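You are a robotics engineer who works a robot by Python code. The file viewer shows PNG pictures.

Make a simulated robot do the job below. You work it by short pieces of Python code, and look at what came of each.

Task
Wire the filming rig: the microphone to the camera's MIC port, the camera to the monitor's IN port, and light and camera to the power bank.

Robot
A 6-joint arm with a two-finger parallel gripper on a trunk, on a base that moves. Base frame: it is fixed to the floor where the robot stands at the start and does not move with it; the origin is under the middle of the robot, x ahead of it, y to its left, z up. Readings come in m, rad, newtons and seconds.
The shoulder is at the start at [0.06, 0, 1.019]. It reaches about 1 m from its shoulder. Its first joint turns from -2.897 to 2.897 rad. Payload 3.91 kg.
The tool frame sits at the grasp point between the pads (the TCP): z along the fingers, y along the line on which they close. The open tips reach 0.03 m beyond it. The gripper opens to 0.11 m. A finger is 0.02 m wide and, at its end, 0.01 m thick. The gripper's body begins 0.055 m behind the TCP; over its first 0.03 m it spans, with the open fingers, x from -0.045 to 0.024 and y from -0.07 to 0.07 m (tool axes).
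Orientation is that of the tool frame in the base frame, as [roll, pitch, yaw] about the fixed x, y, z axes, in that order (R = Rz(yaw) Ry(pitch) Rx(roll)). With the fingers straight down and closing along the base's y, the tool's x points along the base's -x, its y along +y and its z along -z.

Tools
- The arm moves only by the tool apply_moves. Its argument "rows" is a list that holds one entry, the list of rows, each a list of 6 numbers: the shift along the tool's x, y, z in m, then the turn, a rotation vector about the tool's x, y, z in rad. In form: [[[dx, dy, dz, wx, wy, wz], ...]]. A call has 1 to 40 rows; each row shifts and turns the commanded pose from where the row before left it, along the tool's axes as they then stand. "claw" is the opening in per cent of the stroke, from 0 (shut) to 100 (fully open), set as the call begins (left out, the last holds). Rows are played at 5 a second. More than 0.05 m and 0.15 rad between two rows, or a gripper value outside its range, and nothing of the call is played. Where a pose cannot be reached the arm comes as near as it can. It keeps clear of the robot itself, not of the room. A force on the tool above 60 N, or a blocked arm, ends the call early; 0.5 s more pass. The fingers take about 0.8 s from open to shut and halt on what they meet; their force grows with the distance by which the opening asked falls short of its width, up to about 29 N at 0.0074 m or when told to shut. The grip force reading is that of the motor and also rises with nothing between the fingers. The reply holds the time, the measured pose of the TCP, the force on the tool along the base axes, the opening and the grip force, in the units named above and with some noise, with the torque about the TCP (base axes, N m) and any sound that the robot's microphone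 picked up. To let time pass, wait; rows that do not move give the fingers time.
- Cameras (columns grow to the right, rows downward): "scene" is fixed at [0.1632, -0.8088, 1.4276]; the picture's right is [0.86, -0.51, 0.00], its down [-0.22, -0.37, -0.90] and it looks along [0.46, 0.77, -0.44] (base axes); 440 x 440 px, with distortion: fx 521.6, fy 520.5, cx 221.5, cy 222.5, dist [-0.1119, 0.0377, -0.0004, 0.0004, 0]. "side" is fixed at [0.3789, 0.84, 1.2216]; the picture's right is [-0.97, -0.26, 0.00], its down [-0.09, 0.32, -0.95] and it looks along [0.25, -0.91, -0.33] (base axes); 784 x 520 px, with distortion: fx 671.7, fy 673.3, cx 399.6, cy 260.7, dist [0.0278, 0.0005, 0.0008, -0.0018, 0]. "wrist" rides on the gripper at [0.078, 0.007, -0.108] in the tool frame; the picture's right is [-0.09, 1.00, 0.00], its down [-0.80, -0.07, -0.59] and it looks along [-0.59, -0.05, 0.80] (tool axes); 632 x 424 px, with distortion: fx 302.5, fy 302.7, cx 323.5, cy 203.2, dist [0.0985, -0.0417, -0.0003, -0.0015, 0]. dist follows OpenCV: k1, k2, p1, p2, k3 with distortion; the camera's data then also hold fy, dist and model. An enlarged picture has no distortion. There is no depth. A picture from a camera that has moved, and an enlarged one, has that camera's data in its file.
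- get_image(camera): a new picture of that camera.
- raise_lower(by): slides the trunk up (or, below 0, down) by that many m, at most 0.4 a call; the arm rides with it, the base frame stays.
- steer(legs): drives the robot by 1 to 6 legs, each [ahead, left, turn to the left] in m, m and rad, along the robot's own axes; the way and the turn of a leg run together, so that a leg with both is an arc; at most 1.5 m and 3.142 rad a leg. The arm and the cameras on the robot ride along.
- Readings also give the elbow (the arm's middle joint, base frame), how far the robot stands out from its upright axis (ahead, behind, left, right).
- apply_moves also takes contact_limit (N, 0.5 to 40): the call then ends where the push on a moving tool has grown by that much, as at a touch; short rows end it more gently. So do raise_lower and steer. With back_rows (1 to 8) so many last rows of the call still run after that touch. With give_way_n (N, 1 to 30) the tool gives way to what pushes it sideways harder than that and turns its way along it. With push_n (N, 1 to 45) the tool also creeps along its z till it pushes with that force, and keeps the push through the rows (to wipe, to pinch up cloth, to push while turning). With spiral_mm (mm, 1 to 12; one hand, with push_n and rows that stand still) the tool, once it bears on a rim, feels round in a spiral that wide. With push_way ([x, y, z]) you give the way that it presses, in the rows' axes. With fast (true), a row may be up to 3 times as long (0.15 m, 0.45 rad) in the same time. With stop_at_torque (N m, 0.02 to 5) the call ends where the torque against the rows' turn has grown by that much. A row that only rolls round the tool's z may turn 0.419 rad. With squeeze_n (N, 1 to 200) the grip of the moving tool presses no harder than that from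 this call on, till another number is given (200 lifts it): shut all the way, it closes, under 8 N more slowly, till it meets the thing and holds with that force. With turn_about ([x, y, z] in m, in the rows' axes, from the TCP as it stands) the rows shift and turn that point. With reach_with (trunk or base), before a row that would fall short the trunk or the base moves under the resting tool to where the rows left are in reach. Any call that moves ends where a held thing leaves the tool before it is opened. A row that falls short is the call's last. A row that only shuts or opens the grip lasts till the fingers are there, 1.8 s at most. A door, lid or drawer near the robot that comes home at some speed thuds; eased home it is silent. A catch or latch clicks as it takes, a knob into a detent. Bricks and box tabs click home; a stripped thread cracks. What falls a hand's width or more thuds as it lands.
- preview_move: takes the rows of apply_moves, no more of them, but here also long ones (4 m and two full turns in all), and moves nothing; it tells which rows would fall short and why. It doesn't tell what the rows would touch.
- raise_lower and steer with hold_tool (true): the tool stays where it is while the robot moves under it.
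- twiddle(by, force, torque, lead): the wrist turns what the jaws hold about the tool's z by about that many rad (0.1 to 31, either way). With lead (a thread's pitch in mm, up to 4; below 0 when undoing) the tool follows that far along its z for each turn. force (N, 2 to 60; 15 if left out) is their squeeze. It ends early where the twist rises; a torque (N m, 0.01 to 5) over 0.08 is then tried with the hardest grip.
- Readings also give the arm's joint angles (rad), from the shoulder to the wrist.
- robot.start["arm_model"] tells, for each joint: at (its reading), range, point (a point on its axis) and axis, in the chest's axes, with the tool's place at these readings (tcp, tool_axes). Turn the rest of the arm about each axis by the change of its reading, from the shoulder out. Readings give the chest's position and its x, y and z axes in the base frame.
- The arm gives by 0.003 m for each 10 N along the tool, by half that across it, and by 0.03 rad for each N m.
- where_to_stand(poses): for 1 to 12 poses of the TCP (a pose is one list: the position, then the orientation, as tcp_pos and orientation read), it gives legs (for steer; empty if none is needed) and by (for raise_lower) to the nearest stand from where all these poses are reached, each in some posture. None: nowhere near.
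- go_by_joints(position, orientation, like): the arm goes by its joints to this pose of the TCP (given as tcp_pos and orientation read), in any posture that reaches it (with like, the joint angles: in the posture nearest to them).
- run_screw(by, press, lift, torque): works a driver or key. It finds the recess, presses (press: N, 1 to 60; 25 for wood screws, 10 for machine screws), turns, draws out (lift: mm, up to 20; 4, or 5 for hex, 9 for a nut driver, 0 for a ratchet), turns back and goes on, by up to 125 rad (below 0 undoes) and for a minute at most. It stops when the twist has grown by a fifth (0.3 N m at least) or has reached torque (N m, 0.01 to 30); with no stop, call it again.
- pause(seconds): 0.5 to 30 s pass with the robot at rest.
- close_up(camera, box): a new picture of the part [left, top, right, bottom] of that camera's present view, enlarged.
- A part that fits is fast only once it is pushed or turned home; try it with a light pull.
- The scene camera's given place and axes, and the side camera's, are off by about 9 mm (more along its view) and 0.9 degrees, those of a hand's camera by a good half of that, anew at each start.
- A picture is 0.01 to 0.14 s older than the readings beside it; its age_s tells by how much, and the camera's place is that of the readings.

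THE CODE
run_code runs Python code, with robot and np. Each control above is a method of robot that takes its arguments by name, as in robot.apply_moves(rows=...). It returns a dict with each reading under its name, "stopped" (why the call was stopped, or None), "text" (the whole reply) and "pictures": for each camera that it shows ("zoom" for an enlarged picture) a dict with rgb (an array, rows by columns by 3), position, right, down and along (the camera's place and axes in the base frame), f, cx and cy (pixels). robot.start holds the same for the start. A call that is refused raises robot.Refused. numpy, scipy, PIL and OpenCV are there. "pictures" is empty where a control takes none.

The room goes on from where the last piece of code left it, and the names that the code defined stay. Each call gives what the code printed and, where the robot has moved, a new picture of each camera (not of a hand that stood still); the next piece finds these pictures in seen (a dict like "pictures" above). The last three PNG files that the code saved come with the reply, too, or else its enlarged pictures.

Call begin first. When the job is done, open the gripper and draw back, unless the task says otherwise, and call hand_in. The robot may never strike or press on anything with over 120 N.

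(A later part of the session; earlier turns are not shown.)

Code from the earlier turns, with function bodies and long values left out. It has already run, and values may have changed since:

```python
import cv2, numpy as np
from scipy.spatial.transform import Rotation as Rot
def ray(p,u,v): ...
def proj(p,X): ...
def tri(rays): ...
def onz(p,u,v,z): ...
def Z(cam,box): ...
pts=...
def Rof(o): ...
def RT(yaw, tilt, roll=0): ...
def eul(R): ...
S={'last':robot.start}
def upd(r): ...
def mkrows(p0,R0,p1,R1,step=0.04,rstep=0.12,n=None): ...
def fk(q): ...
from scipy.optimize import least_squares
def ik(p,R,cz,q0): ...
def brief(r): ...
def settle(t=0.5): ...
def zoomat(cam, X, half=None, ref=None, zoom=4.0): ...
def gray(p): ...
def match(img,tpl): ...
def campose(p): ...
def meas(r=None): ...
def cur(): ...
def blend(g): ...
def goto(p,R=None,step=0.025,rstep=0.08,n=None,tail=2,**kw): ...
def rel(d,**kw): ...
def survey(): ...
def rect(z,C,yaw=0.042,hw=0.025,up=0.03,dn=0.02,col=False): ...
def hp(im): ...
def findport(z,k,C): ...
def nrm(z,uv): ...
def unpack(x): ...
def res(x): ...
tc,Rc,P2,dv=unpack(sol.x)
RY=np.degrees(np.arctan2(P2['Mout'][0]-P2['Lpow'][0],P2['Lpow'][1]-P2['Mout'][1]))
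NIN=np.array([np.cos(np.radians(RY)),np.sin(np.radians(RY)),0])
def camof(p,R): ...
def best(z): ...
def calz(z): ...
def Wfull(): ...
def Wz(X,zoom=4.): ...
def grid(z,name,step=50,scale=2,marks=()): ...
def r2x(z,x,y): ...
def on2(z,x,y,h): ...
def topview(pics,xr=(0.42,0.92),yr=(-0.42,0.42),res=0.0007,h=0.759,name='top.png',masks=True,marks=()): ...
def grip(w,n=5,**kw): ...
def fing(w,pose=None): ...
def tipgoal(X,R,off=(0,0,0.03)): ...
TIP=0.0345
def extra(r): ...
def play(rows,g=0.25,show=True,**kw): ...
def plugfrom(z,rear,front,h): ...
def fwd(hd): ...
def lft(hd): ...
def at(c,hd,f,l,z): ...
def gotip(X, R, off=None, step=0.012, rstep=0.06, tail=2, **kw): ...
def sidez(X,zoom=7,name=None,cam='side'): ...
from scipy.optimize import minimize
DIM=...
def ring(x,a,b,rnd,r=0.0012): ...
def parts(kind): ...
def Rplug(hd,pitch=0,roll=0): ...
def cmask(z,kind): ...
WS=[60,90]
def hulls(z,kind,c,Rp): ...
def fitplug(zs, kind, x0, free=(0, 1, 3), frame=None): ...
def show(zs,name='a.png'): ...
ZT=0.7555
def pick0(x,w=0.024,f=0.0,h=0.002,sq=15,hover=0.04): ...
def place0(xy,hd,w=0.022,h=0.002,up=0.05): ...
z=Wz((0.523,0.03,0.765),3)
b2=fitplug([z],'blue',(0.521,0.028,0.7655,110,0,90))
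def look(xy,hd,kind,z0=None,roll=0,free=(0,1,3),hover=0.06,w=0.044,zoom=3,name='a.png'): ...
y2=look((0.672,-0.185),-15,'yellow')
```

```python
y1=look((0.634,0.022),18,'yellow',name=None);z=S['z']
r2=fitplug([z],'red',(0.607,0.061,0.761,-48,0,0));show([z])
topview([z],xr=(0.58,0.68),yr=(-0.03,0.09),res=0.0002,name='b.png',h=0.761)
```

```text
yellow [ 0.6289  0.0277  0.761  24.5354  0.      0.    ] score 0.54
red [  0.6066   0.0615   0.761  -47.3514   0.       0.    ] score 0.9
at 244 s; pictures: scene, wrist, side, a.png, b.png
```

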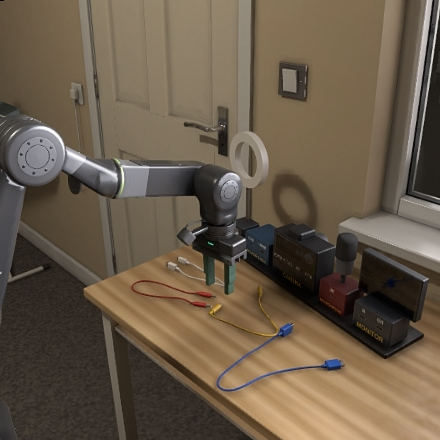

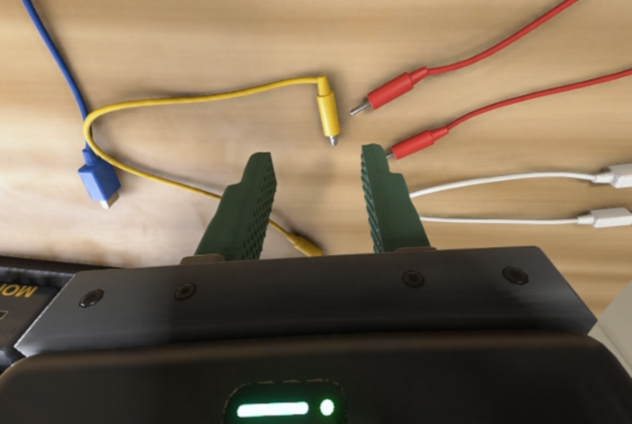

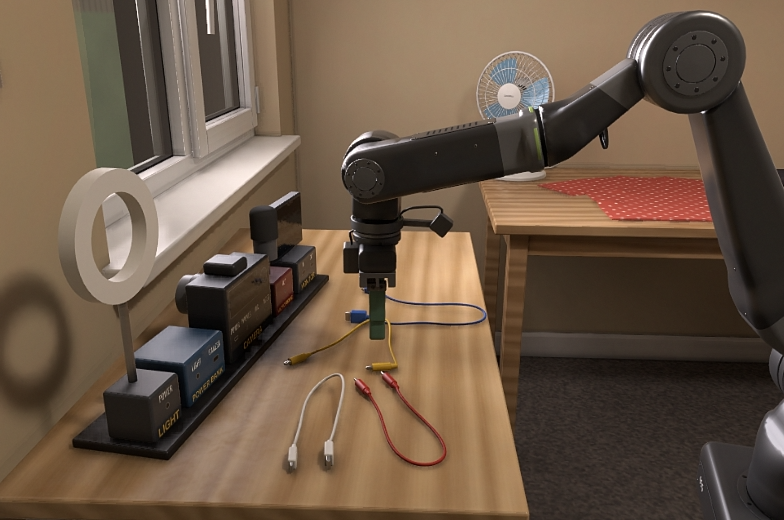

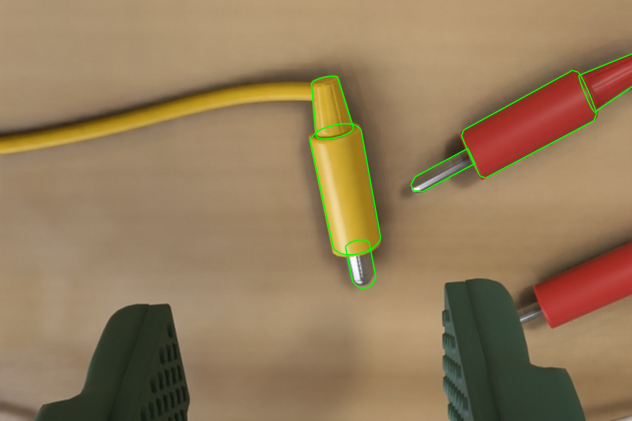

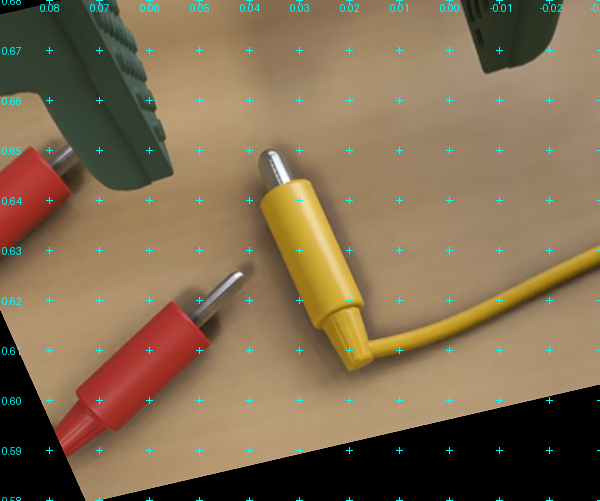

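```python
pick0(y1,w=0.018,f=0.0145)
p=at(y1,y1[3],0.0145,0,0)
gotip((p[0]+0.005,p[1]-0.003,0.79),RT(35,0),step=0.008)
gotip((0.70,0.03,0.81),RT(85,0))
gotip((0.735,0.13,0.81),RT(92,0))
gotip((0.735,0.225,0.785),RT(95,0))
place0((0.735,0.225),95)
gotip((0.72,0.08,0.90),RT(40,-10),step=0.03,rstep=0.1,claw=100)
gotip((0.68,0.06,0.95),RT(0,-10),step=0.03,rstep=0.1)
topview([Wfull()],xr=(0.5,0.85),yr=(-0.25,0.35),res=0.0008,name='a.png')
```

```text
t 247.6 p [0.6421 0.0339 0.7923] err [0.  0.7 1.1] [-2.  2. -2.] F [0.09, 0.43, -0.14] w 0.0188 g 0.1
t 249.6 p [0.6421 0.0339 0.7924] err [-0.1  0.5  1.2] [-3.  3. -1.] F [-0.09, -0.21, 0.13] w 0.0099 g 13.2
t 251.3 p [0.6474 0.0308 0.8249] err [1.2 0.4 1.4] [ 1. -0. -1.] F [0.1, 0.07, -0.32] w 0.0099 g 13.9
t 254.8 p [0.7005 0.0297 0.8443] err [ 2.  -1.4 -0.7] [-3. -0. -2.] F [0.58, -0.17, 0.18] w 0.0099 g 13.6
t 257.1 p [0.7349 0.1302 0.8446] err [-0.3  1.   0.4] [-1. -3.  3.] F [0.12, 0.15, 0.21] w 0.0099 g 13.8
t 260.1 p [0.7352 0.2251 0.819 ] err [ 0.9  0.6 -2. ] [-2.  1. -3.] F [-0.13, 0.07, -0.17] w 0.0099 g 14.0
t 261.6 p [0.7348 0.225  0.7929] err [-0.8  0.   0.3] [-2.  1. -3.] F [-0.27, 0.17, 1.97] w 0.0099 g 14.0
t 264.4 p [0.7347 0.2251 0.8428] err [-0.3  0.5 -0.1] [0. 0. 3.] F [-0.3, 0.32, 0.39] w 0.0221 g 0.0
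t 267.1 p [0.7251 0.0843 0.934 ] err [2.  1.8 0.2] [-1.  1.  1.] F [-0.07, 0.36, -0.01] w 0.1099 g 0.1
t 269.2 p [0.6852 0.0596 0.9837] err [-3.1 -1.8 -1.3] [ 3. -4.  2.] F [0.15, -0.41, 0.16] w 0.1099 g 0.0
at 269 s; pictures: scene, wrist, side, a.png
```

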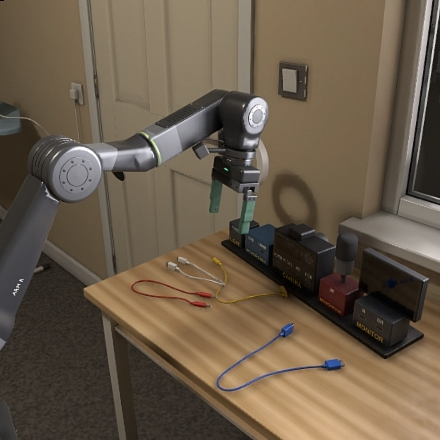

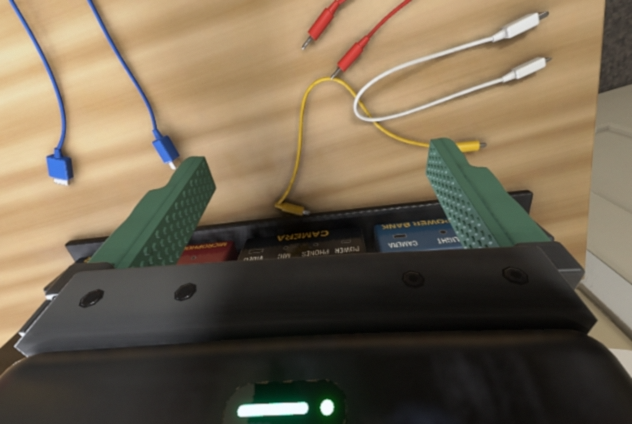

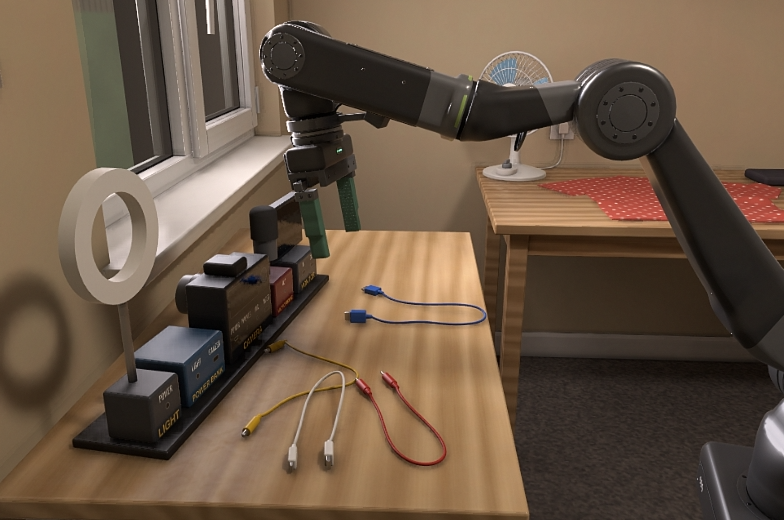

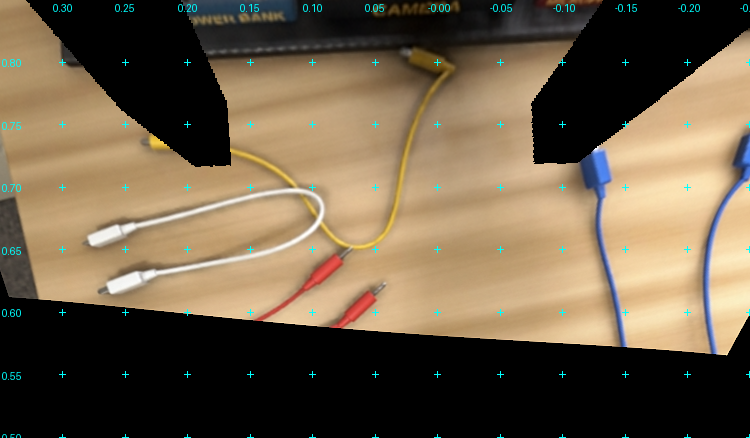

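```python
gotip((0.76,0.015,0.815),RT(-20,15),step=0.025,claw=50)
z=Wz((0.775,0.012,0.76),2.5)
topview([z],xr=(0.70,0.83),yr=(-0.07,0.09),res=0.00025,name='a.png',h=0.759)
sidez((0.78,0.02,0.76),5,'b.png');
```

```text
t 271.8 p [0.7515 0.0178 0.8479] err [-0.3 -1.1 -1.6] [ 0. -4. -1.] F [0.48, -0.21, -0.04] w 0.055 g 0.0
at 272 s; pictures: scene, wrist, side, a.png, b.png
```

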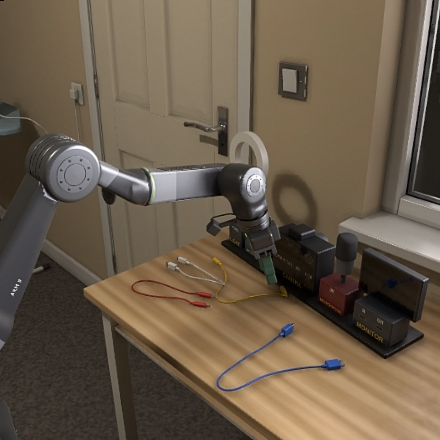

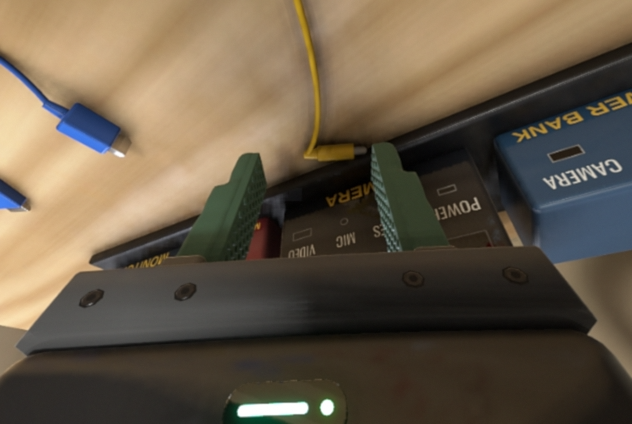

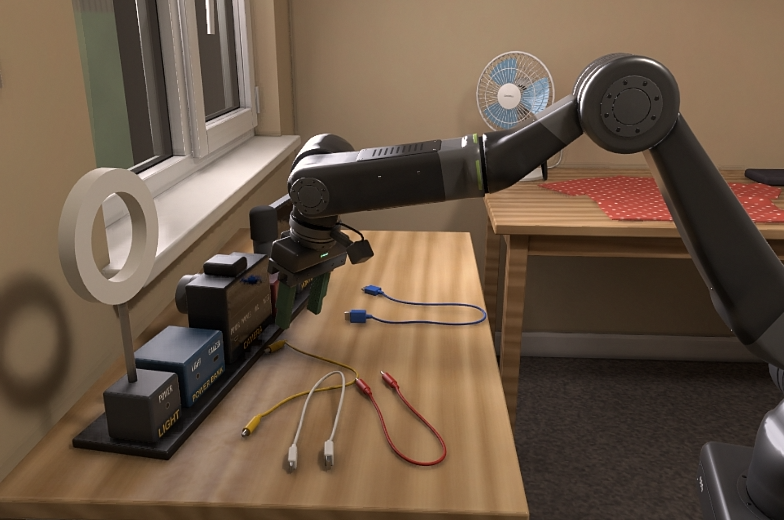

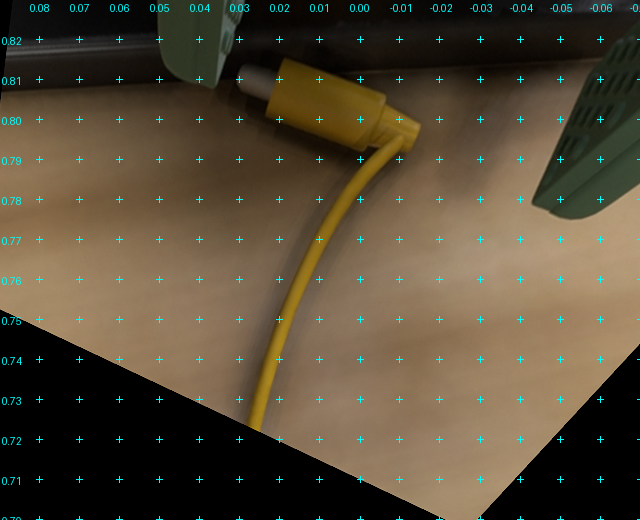

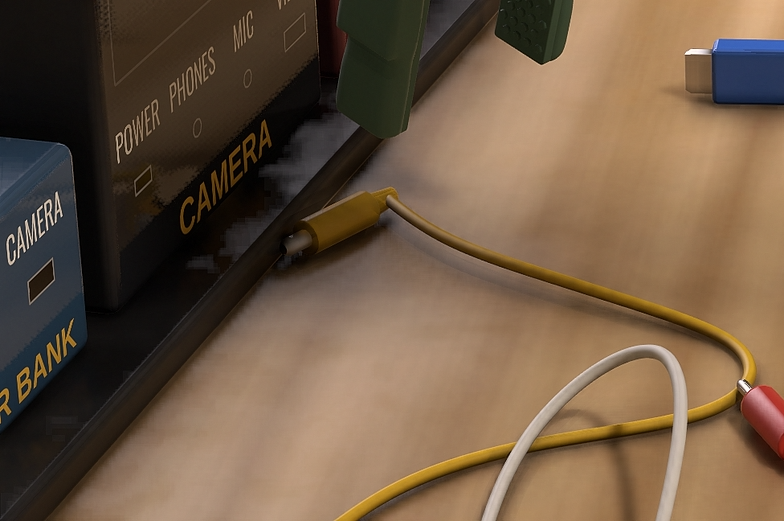

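```python
R=RT(-22,10)
gotip((0.757,0.0165,0.785),R,claw=16)
gotip((0.757,0.0165,ZT+0.0025),R,step=0.005)
grip(0,n=6,squeeze_n=8)
gotip((0.753,0.010,ZT+0.008),R,step=0.003)
gotip((0.715,-0.045,ZT+0.006),RT(-58,5),step=0.006)
sidez((0.73,-0.01,0.76),4,'b.png');
z=Wz((0.73,-0.06,0.76),2);show([z])
```

```text
t 273.3 p [0.7519 0.0187 0.8189] err [ 2.  -0.2 -0.3] [-1.  3. -2.] F [0.09, 0.07, 0.07] w 0.0247 g 0.0
t 275.7 p [0.7514 0.0188 0.7918] err [-0.3  0.3 -0.9] [-5. -1. -1.] F [-0.14, 0.06, 1.52] w 0.0177 g 0.0
t 278.1 p [0.7513 0.0188 0.7917] err [-0.2 -0.  -0.7] [0. 7. 1.] F [-0.1, 0.49, 2.6] w 0.0031 g 8.9
t 279.4 p [0.7472 0.0126 0.7978] err [-0.9  1.3  1.3] [3. 5. 1.] F [-0.33, -0.11, 0.25] w 0.0031 g 8.8
t 282.5 p [ 0.714  -0.0428  0.7955] err [ 2.4 -1.2 -1.4] [-0. -1.  3.] F [0.08, -0.13, -0.41] w 0.0031 g 9.2
at 283 s; pictures: scene, wrist, side, b.png, a.png
```

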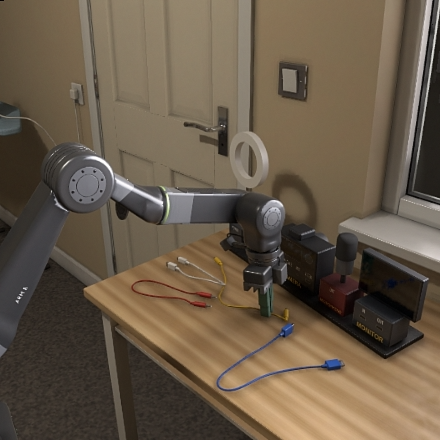

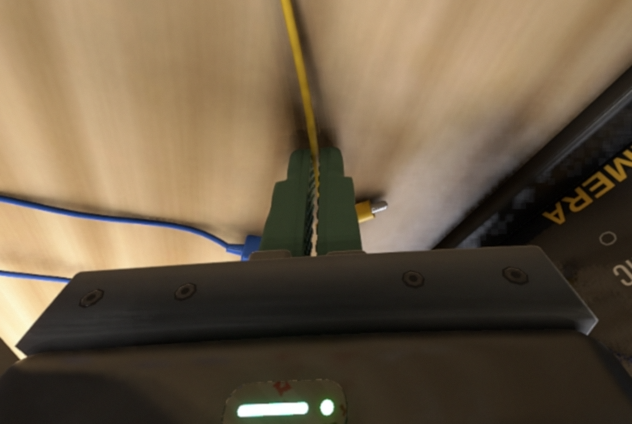

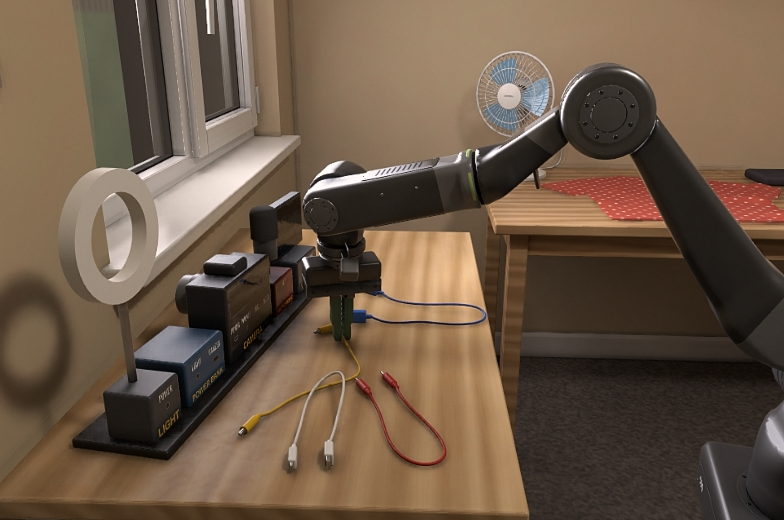

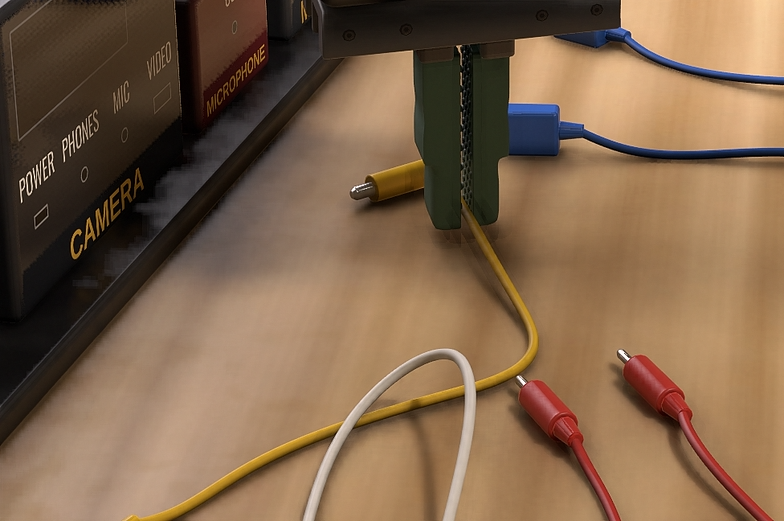

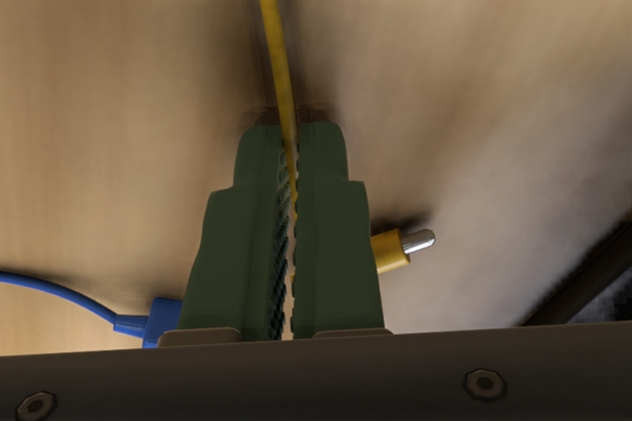

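```python
gotip((0.715,-0.045,ZT+0.003),RT(-58,5),step=0.003)
grip(0.016,n=4);rel((0,0,0.05),step=0.01)
gotip((0.74,-0.06,0.815),RT(35,10),step=0.025,rstep=0.1,claw=50)
z=Wz((0.745,-0.06,0.76),2.5)
topview([z],xr=(0.69,0.82),yr=(-0.14,0.02),res=0.00025,name='a.png',h=0.761)
```

```text
t 283.2 p [ 0.7134 -0.0425  0.7933] err [-0.1 -0.1  1.7] [-1. -1.  3.] F [0.05, -0.45, 0.11] w 0.0031 g 8.4
t 284.6 p [ 0.7133 -0.0424  0.7933] err [-1.1  0.6 -0.1] [-1.  0.  2.] F [-0.13, 0.01, 0.21] w 0.0161 g 0.0
t 286.3 p [ 0.7132 -0.0424  0.8437] err [-0.5  0.1  1.5] [-1.  0.  2.] F [0.54, 0.22, 0.06] w 0.0161 g 0.1
t 290.7 p [ 0.7347 -0.0634  0.849 ] err [-1.5  0.2 -0.1] [ 6. -6. -5.] F [-0.05, -0.18, -0.08] w 0.0552 g 0.0
at 291 s; pictures: scene, wrist, side, a.png
```

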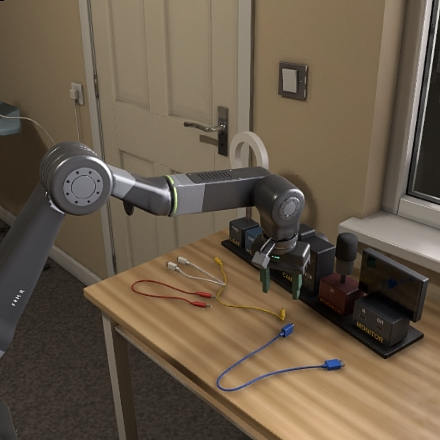

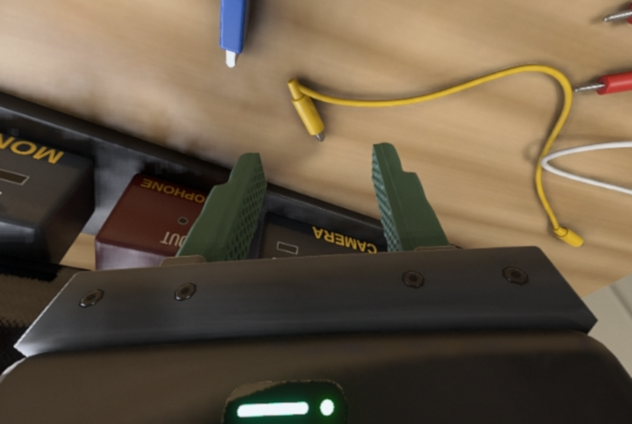

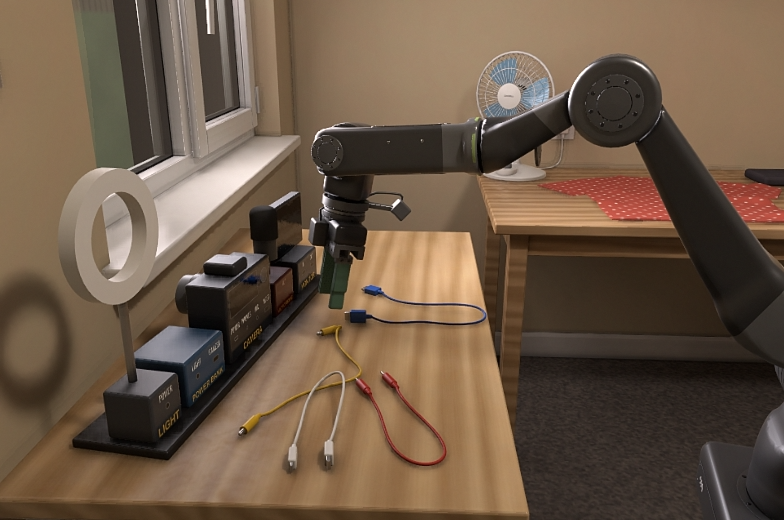

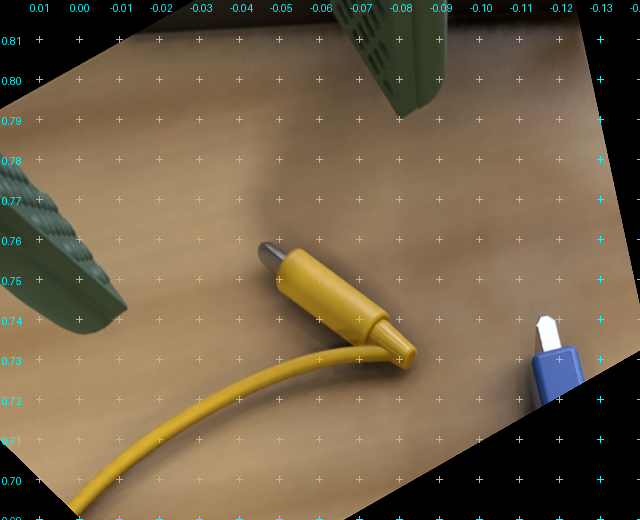

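```python
y2=fitplug([z],'yellow',(0.7465,-0.0625,0.761,54,0,0));hd=y2[3]
def lowoff(): return np.array([0.01,0,TIP])   # the finger's lowest (rear) corner when tilted forward
R=RT(hd,20)
gotip(at(y2,hd,0.004,0,0.79),R,off=lowoff(),claw=0.018/0.11*100)
gotip(at(y2,hd,0.004,0,ZT+0.0012),R,off=lowoff(),step=0.005)
grip(0,n=6,squeeze_n=15)
gotip(at(y2,hd,0.004,0,0.785),R,off=lowoff(),step=0.008)
gotip((0.772,-0.02,0.83),RT(35,20),off=lowoff(),step=0.01)
gotip((0.775,0.065,0.855),RT(30,20),off=lowoff(),step=0.01)
gotip((0.775,0.13,0.825),RT(35,20),off=lowoff(),step=0.01)
gotip((0.772,0.162,0.775),RT(35,20),off=lowoff(),step=0.01)
sidez((0.72,0.12,0.76),3.5,'b.png');
```

```text
yellow [ 0.7441 -0.0625  0.761  48.9888  0.      0.    ] score 0.52
t 292.7 p [ 0.745  -0.0609  0.8259] err [-0.6  1.6  0.4] [ 3. -1. -1.] F [-0.02, -0.07, -0.15] w 0.0311 g 0.4
t 294.7 p [ 0.7447 -0.0611  0.7922] err [-1.6  0.8 -1.2] [ 3. -4.  0.] F [0.38, 0.03, 0.45] w 0.0174 g 0.0
t 296.5 p [ 0.7446 -0.061   0.7921] err [-0.8  1.  -0.9] [4. 2. 0.] F [-0.57, 0.34, 1.4] w 0.0099 g 14.6
t 297.8 p [ 0.7456 -0.0614  0.821 ] err [ 1.8 -0.2  0.7] [ 4.  1. -0.] F [-0.12, -0.02, 0.34] w 0.0099 g 15.0
t 299.7 p [ 0.7698 -0.0208  0.8662] err [-0.7  2.4  1.3] [-1.  3.  4.] F [0.09, 0.73, 0.03] w 0.0099 g 15.8
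t 302.0 p [0.7736 0.0634 0.8905] err [ 2.7 -1.5 -1.5] [-4.  2.  0.] F [-0.03, 0.11, -0.07] w 0.0099 g 15.2
t 304.7 p [0.7727 0.1288 0.861 ] err [-1.1  0.9  0.6] [ 0.  0. -0.] F [0.13, 0.17, 0.04] w 0.0099 g 15.2
t 306.4 p [0.77   0.1604 0.8106] err [-0.  -1.  -0.8] [ 0.  0. -0.] F [-0.17, -0.01, -0.51] w 0.0099 g 15.3
at 306 s; pictures: scene, wrist, side, b.png
```

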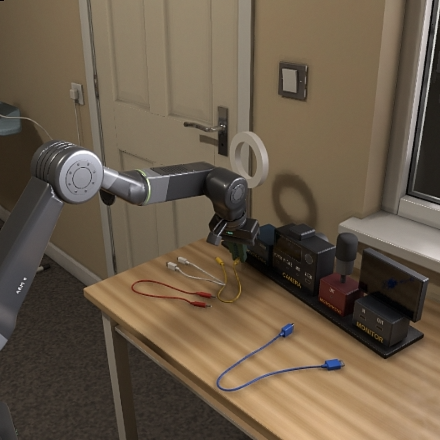

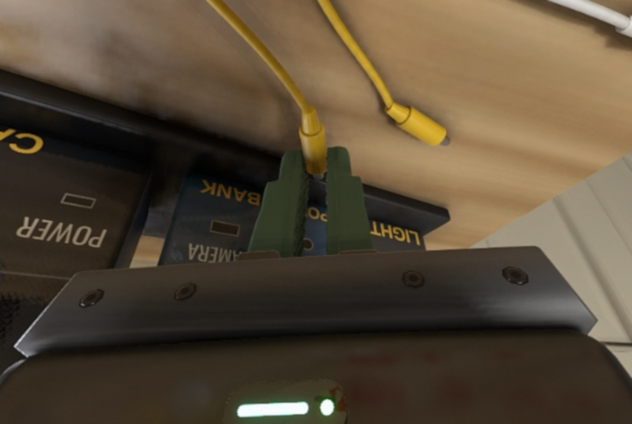

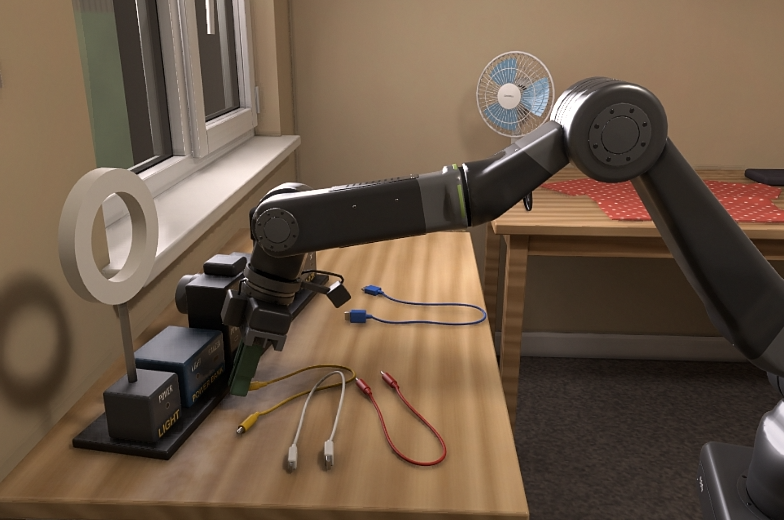

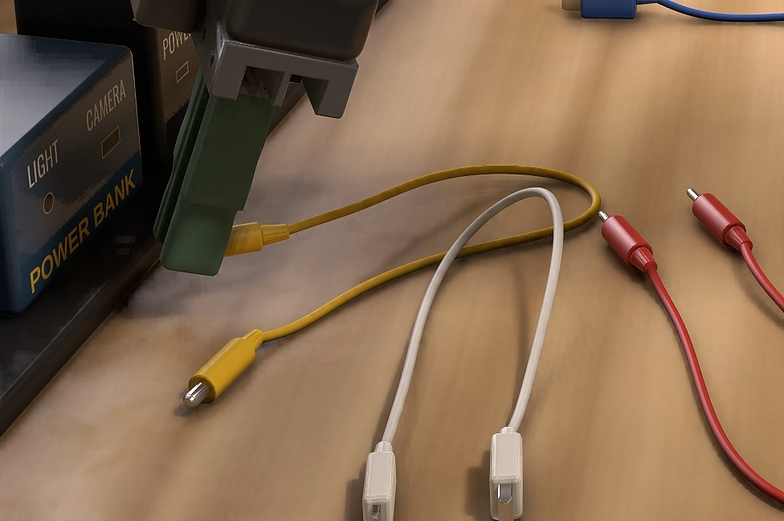

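```python
gotip((0.772,0.162,ZT+0.002),RT(35,20),off=lowoff(),step=0.005)
grip(0.02,n=4);rel((-0.01,0,0.06),step=0.012)
gotip((0.68,0.10,0.84),RT(0,10),step=0.03,rstep=0.1,show=False)
r1=look((0.638,0.089),-48,'red');za=S['z']
R=RT(r1[3],25)
gotip(at(r1,r1[3],-0.0085,0,0.785),R,off=lowoff(),claw=0.022/0.11*100)
zb=Wz(r1[:3],4)
r1b=fitplug([zb],'red',r1);r1c=fitplug([za,zb],'red',r1,free=(0,1,2,3,4));show([za,zb])
```

```text
t 307.7 p [0.7697 0.1606 0.7931] err [-1.3 -0.  -1.1] [ 0.  0. -0.] F [-0.11, 0.52, 0.08] w 0.0099 g 15.4
t 309.1 p [0.7696 0.1606 0.793 ] err [-0.6 -0.4 -0.9] [-1.  2. -1.] F [0.06, 0.09, -0.04] w 0.0198 g 0.1
t 311.2 p [0.7596 0.1606 0.853 ] err [-0.3  0.  -0.1] [-1.  2. -1.] F [-0.51, 0.12, 0.19] w 0.0198 g 0.0
red [  0.6357   0.0868   0.761  -48.8058   0.       0.    ] score 0.89
t 317.4 p [0.6263 0.0976 0.8208] err [-0.5  0.8  1.3] [-0. -2.  2.] F [0.1, 0.08, -0.48] w 0.0217 g 0.1
red [  0.6373   0.0853   0.761  -49.1362   0.       0.    ] score 0.37
red [  0.6401   0.0799   0.7425 -52.729  -46.962    0.    ] score 0.76
at 317 s; pictures: scene, wrist, side, a.png
```

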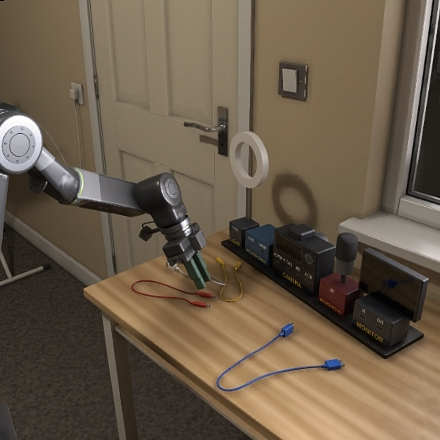

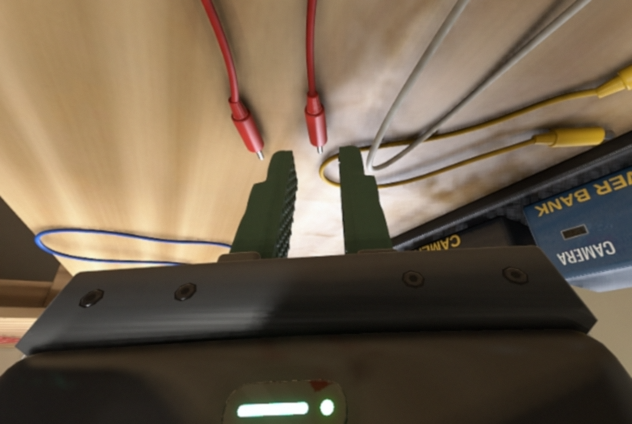

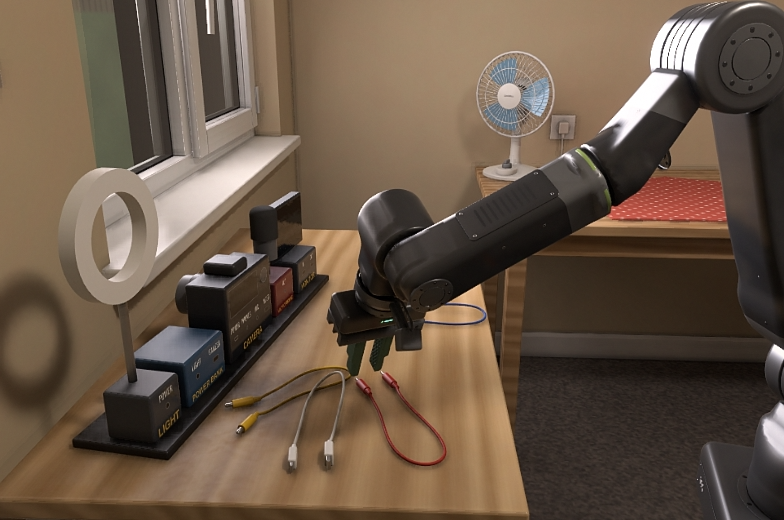

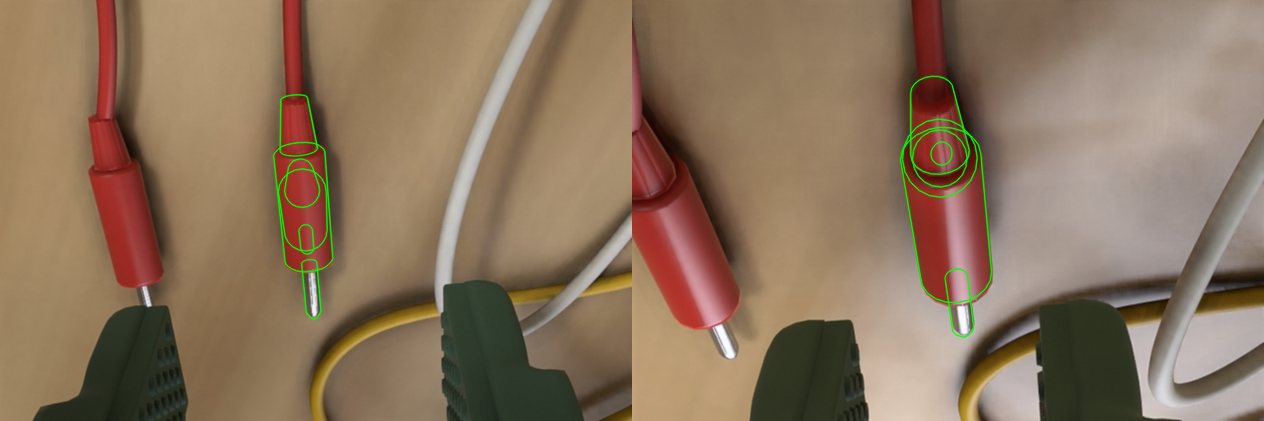

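```python
def cmask(z,kind):
    im=cv2.GaussianBlur(np.ascontiguousarray(z['rgb']),(0,0),0.8);hsv=cv2.cvtColor(im,cv2.COLOR_RGB2HSV).astype(int);H,Sa,V=hsv[...,0],hsv[...,1],hsv[...,2]
    if kind=='red': m=(((H<7)|(H>170))&(Sa>140))|(((H<3)|(H>168))&(Sa>60))
    elif kind=='yellow': m=((H>=18)&(H<=33)&(Sa>160))|((H>=20)&(H<=33)&(Sa>120))
    elif kind=='blue': m=(H>100)&(H<128)&(Sa>60)
    else: m=(Sa<WS[0])&(V>WS[1])
    m=cv2.morphologyEx(m.astype(np.uint8),cv2.MORPH_CLOSE,np.ones((11,11),np.uint8))>0
    s=np.where(m,1.,-1.).astype(np.float32)
    s[(H>45)&(H<98)&(Sa>35)&~m]=0
    return s
def fitplug(zs,kind,x0,free=(0,1,3),frame=None,coarse=True):
    ss=[cmask(z,kind) for z in zs];x0=np.array(x0,float);sc=np.array([.001,.001,.001,3,3,5])[list(free)]
    def pose(x,z):
        c,Rp=x[:3],Rplug(*x[3:])
        if frame=='tool':
            p,R=z['tcp'];B=R@np.diag([-1.,1,-1]);return p+B@c,B@Rp
        return c,Rp
    def sil(x,z):
        M=np.zeros(z['rgb'].shape[:2],np.uint8)
        for h in hulls(z,kind,*pose(x,z))[:2]: cv2.fillConvexPoly(M,np.round(np.clip(h,-3000,3000)*16).astype(np.int32),255,cv2.LINE_AA,4)
        return M
    A0=[sil(x0,z).sum()+1000. for z in zs]
    def cost(u,SS):
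        x=x0.copy();x[list(free)]+=u*sc
        return -sum(float((sil(x,z)*s).sum())/a for z,s,a in zip(zs,SS,A0))/len(zs)
    u=np.zeros(len(free))
    for sg,st in(((8,4.),) if coarse else ())+((2.5,1.5),(0.8,0.5)):
        SS=[cv2.GaussianBlur(s,(0,0),sg) for s in ss]
        o=minimize(cost,u,args=(SS,),method='Nelder-Mead',options=dict(initial_simplex=np.vstack([u,u+st*np.eye(len(u))]),xatol=0.03,fatol=1e-4,maxfev=150*len(u)));u=o.x
    x=x0.copy();x[list(free)]+=u*sc
    for z in zs: z.setdefault('ov',[]).extend(hulls(z,kind,*pose(x,z)))
    print(kind,x,'score',round(-o.fun,2));return x
r1=fitplug([zb],'red',r1);hd=r1[3];R=RT(hd,25)
gotip(at(r1,hd,-0.0085,0,ZT+0.0012),R,off=lowoff(),step=0.005)
zc=Wz(r1[:3],4);r1=fitplug([zc],'red',r1)
grip(0,n=6,squeeze_n=200)
zd=Wz(r1[:3],4);r1g=fitplug([zd],'red',r1)
def totool(x,pose):
    p,R=pose;B=R@np.diag([-1.,1,-1]);e=Rot.from_matrix(B.T@Rplug(*x[3:])).as_euler('ZYX',degrees=True)
    return np.r_[B.T@(x[:3]-p),e[0],-e[1],e[2]]
h0=totool(r1g,zd['tcp']);print(h0)
rel((0,0,0.04),step=0.008)
ze=Wz(cur()[0]+cur()[1]@[0,0,0.03],4);h1=fitplug([ze],'red',h0,free=(1,2,3),frame='tool')
show([zc,zd]);show([ze],'b.png')
```

```text
red [  0.6375   0.0851   0.761  -49.0098   0.       0.    ] score 0.88
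t 319.1 p [0.6281 0.0955 0.7921] err [-0.7 -0.4 -0.5] [ 2.  1. -3.] F [-0.23, -0.29, 0.38] w 0.0217 g 0.0
red [  0.6373   0.0857   0.761  -50.1584   0.       0.    ] score 0.74
t 320.9 p [0.6281 0.0955 0.792 ] err [-0.2 -0.6 -0.3] [ 1.  2. -3.] F [-0.01, 0.04, 0.03] w 0.0098 g 29.3
red [  0.6341   0.0874   0.761  -52.1136   0.       0.    ] score 0.7
[ -0.0041  -0.0002  -0.033   -3.2461 -24.8247  -1.2757]
t 322.7 p [0.6279 0.0954 0.8322] err [-0.7 -0.3  0.6] [ 1.  1. -2.] F [-0.11, 0.22, 0.08] w 0.0098 g 29.2
red [ -0.0041  -0.0005  -0.0328  -2.2523 -24.8247  -1.2757] score 0.44
at 323 s; pictures: scene, wrist, side, a.png, b.png
```

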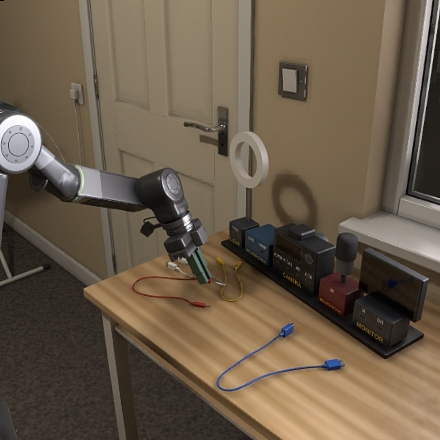

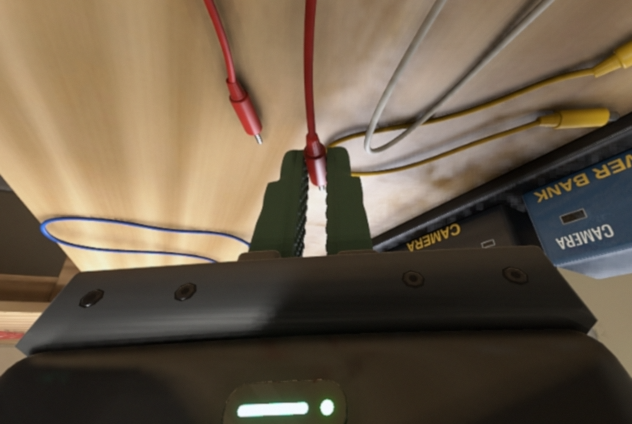

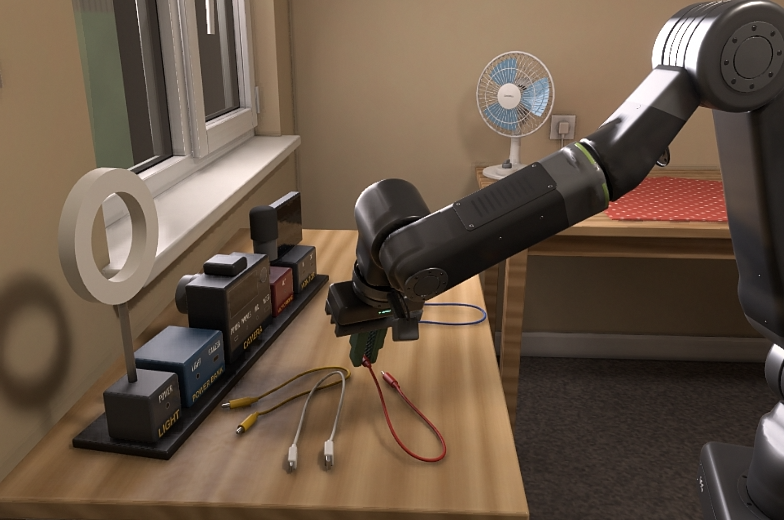

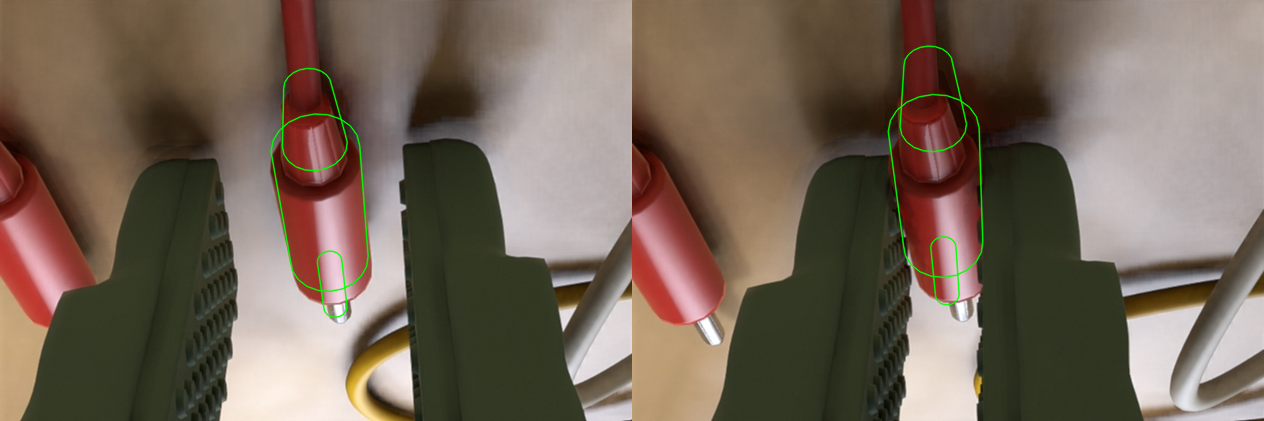

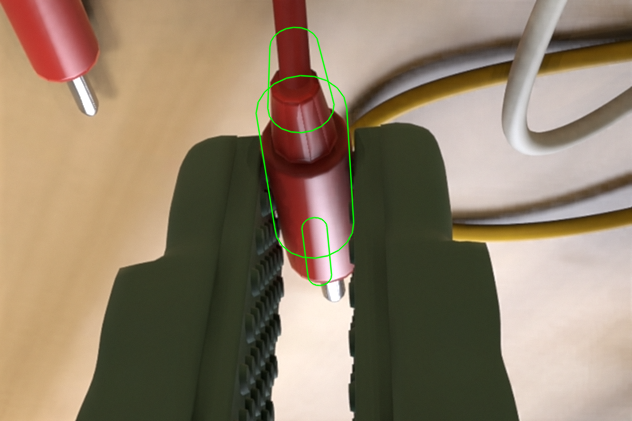

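```python
FC={}
extraP={'r1':np.array([0.6555,0.0691,0.7607]),'r2':np.array([0.6253,0.0415,0.761]),'y1':at((0.6556,-0.0317),23.6,0.0225,0,0.761),'y2':at((0.6711,-0.0688),23.9,0.0225,0,0.761),
        'b1':at((0.5596,0.0446),112.6,0.023,0,0.7655),'b2':at((0.5224,0.0268),109.6,0.023,0,0.7655)}
for cam,j in(('scene',0),('side',1)):
    p0=robot.start['pictures'][cam];c0,C0=campose(p0);O=[]
    for k,v in pts.items():
        X=P2.get(k,extraP.get(k))
        if X is None: continue
        z,u,w=v[j];O.append((X,nrm(z,(u,w)),0.0004 if k in P2 else 0.0012))
    def rs(x):
        c=c0+x[:3];C=Rot.from_rotvec(x[3:]).as_matrix()@C0;o=[x[:3]/0.007,x[3:]/0.012]
        for X,xy,s in O:
            a=C.T@(X-c);o.append((a[:2]/a[2]-xy)/s)
        return np.concatenate(o)
    s=least_squares(rs,np.zeros(6),loss='soft_l1',x_scale=0.001);C=Rot.from_rotvec(s.x[3:]).as_matrix()@C0
    FC[cam]={'position':c0+s.x[:3],'right':C[:,0],'down':C[:,1],'along':C[:,2]};print(cam,s.x,s.fun.round(1))
def Fz(cam,X,zoom=6):
    ref=dict(robot.start['pictures'][cam]);ref.update(FC[cam])
    z=dict(zoomat(cam,np.array(X,float),ref=ref,zoom=zoom));z.update(FC[cam]);return z
Rg=RT(0,25)
tipT=lowoff()+Rg.T@np.array([0.0355,0,0.0043]);print(tipT)
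Rport=RT(RY,25)
def pre(k,d,l=0,h=0): return P2[k]-NIN*d+lft(RY)*l+np.array([0,0,h])
gotip((0.70,0.04,0.82),RT(-30,25),off=tipT)
gotip(pre('Cmic',0.05),Rport,off=tipT)
gotip(pre('Cmic',0.015),Rport,off=tipT,step=0.006)
def three(X,zw=5,zs=8):
    return [Wz(X,zw),Fz('side',X,zs),Fz('scene',X,zs)]
def mark(z,X,col=(0,255,0),r=3):
    u,v=proj(z,X)[0];z.setdefault('ov',[]).append(np.array([[u-r,v],[u,v-r],[u+r,v],[u,v+r]],np.float32))
zs=three(pre('Cmic',0.01))
for z in zs: mark(z,P2['Cmic']);mark(z,cur()[0]+cur()[1]@tipT)
show(zs[:1],'a.png');show(zs[1:],'b.png')
```

```text
scene [-0.0044  0.0042 -0.0021  0.01   -0.0026  0.0084] [-0.6  0.6 -0.3  0.8 -0.2  0.7  0.3  0.1  0.6  0.5 -0.3 -0.9 -0.2 -2.1 -0.2  0.3 -0.6  0.1 -0.1  0.1  0.3 -0.   0.2 -0.3 -0.3  0.3  0.8  1.   1.3  1.5  0.6
  0.6  0.4  0.1 -1.1 -0.8 -0.4 -0.2]
side [-0.0024 -0.0003 -0.0111  0.0002 -0.0093  0.002 ] [-0.3 -0.  -1.6  0.  -0.8  0.2  0.8  0.4 -0.5  0.6  0.5 -0.9 -0.8 -0.1  0.1  0.  -0.2 -0.7  0.5 -0.8 -0.9  0.2  0.8  1.8  0.2 -0.6 -0.9  0.4 -0.4 -0.  -1.4
  1.1 -1.2  1.2  0.7  0.2  0.5 -1. ]
[-0.024   0.      0.0456]
t 324.6 p [0.6644 0.0605 0.8514] err [-0.2 -0.   1. ] [-2.  3. -7.] F [-0.3, -0.02, -0.11] w 0.0098 g 28.9
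t 327.2 p [ 0.7395 -0.0035  0.8349] err [ 0.6 -0.5 -0.5] [-1. -3.  2.] F [-0.24, 0.1, -0.26] w 0.0098 g 29.7
t 328.9 p [ 0.7744 -0.0013  0.8348] err [ 0.6  0.6 -0.8] [-1. -3. -0.] F [0.3, -0.4, -0.04] w 0.0098 g 29.0
at 329 s; pictures: scene, wrist, side, a.png, b.png
```

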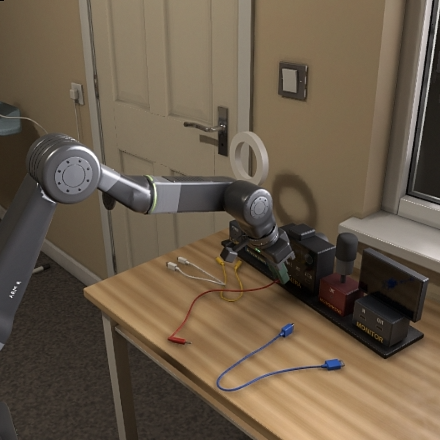

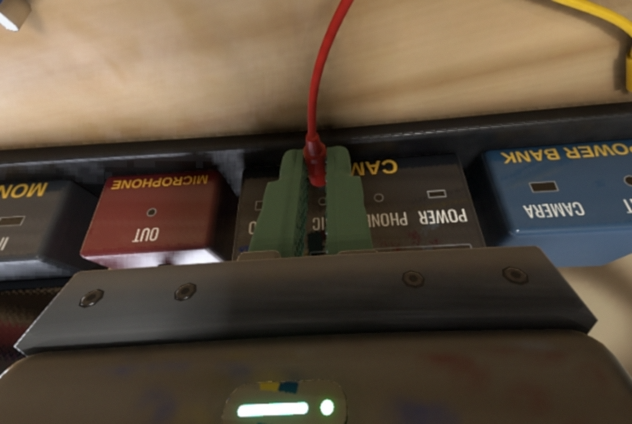

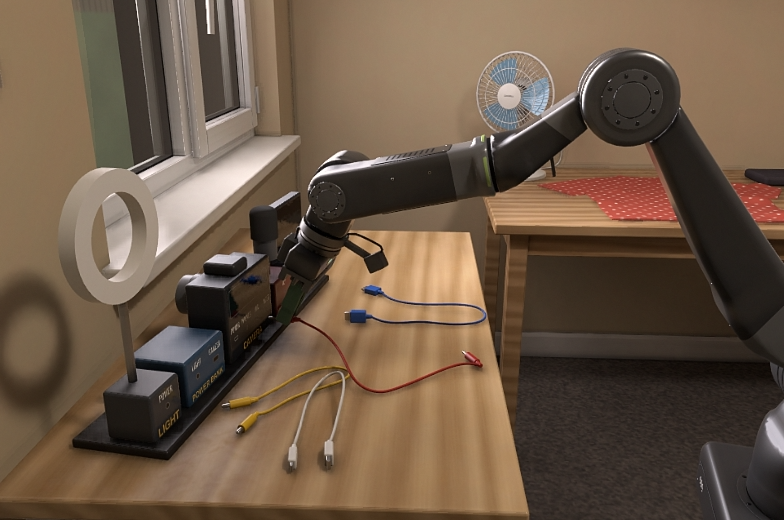

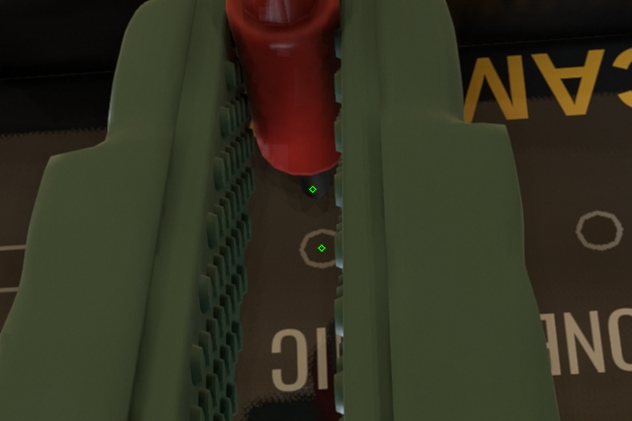

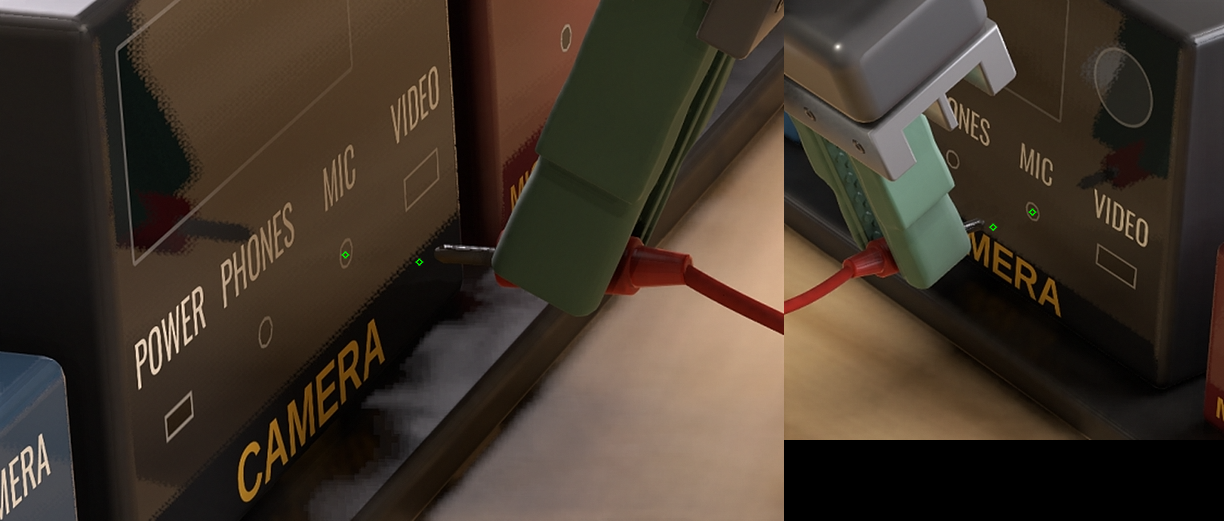

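```python
def shifted(z,X,uv):
    # copy of a picture whose centre is shifted so that X falls on the pixel where it was seen
    z=dict(z);d=np.array(uv,float)-proj(z,X)[0];z['cx']+=d[0];z['cy']+=d[1];return z
def rigc(X,k): d=np.array(X)-P2[k];return np.array([d@NIN,d@lft(RY),d[2]])*1000
zz=[shifted(z,P2['Cmic'],uv) for z,uv in zip(zs,[(321,248),(346,253),(249,212)])]
T,e=tri([ray(z,*uv) for z,uv in zip(zz,[(313,187),(435,255),(198,222)])]);print(rigc(T,'Cmic'),e)
B,e=tri([ray(z,*uv) for z,uv in zip(zz[1:],[(688,272),(62,269)])]);print('boot end',rigc(B,'Cmic'),e,np.linalg.norm(B-T))
p,R=cur();print(R.T@(T-p),tipT)
```

```text
[-18.4309   0.9184   1.7964] [0.0004, 0.0003, 0.0004]
boot end [-68.2521   1.8129   2.8109] [0.0002, 0.0002] 0.04983953611395735
[-0.0215  0.0008  0.0423] [-0.024   0.      0.0456]
at 329 s; pictures: none, as the robot has not moved
```

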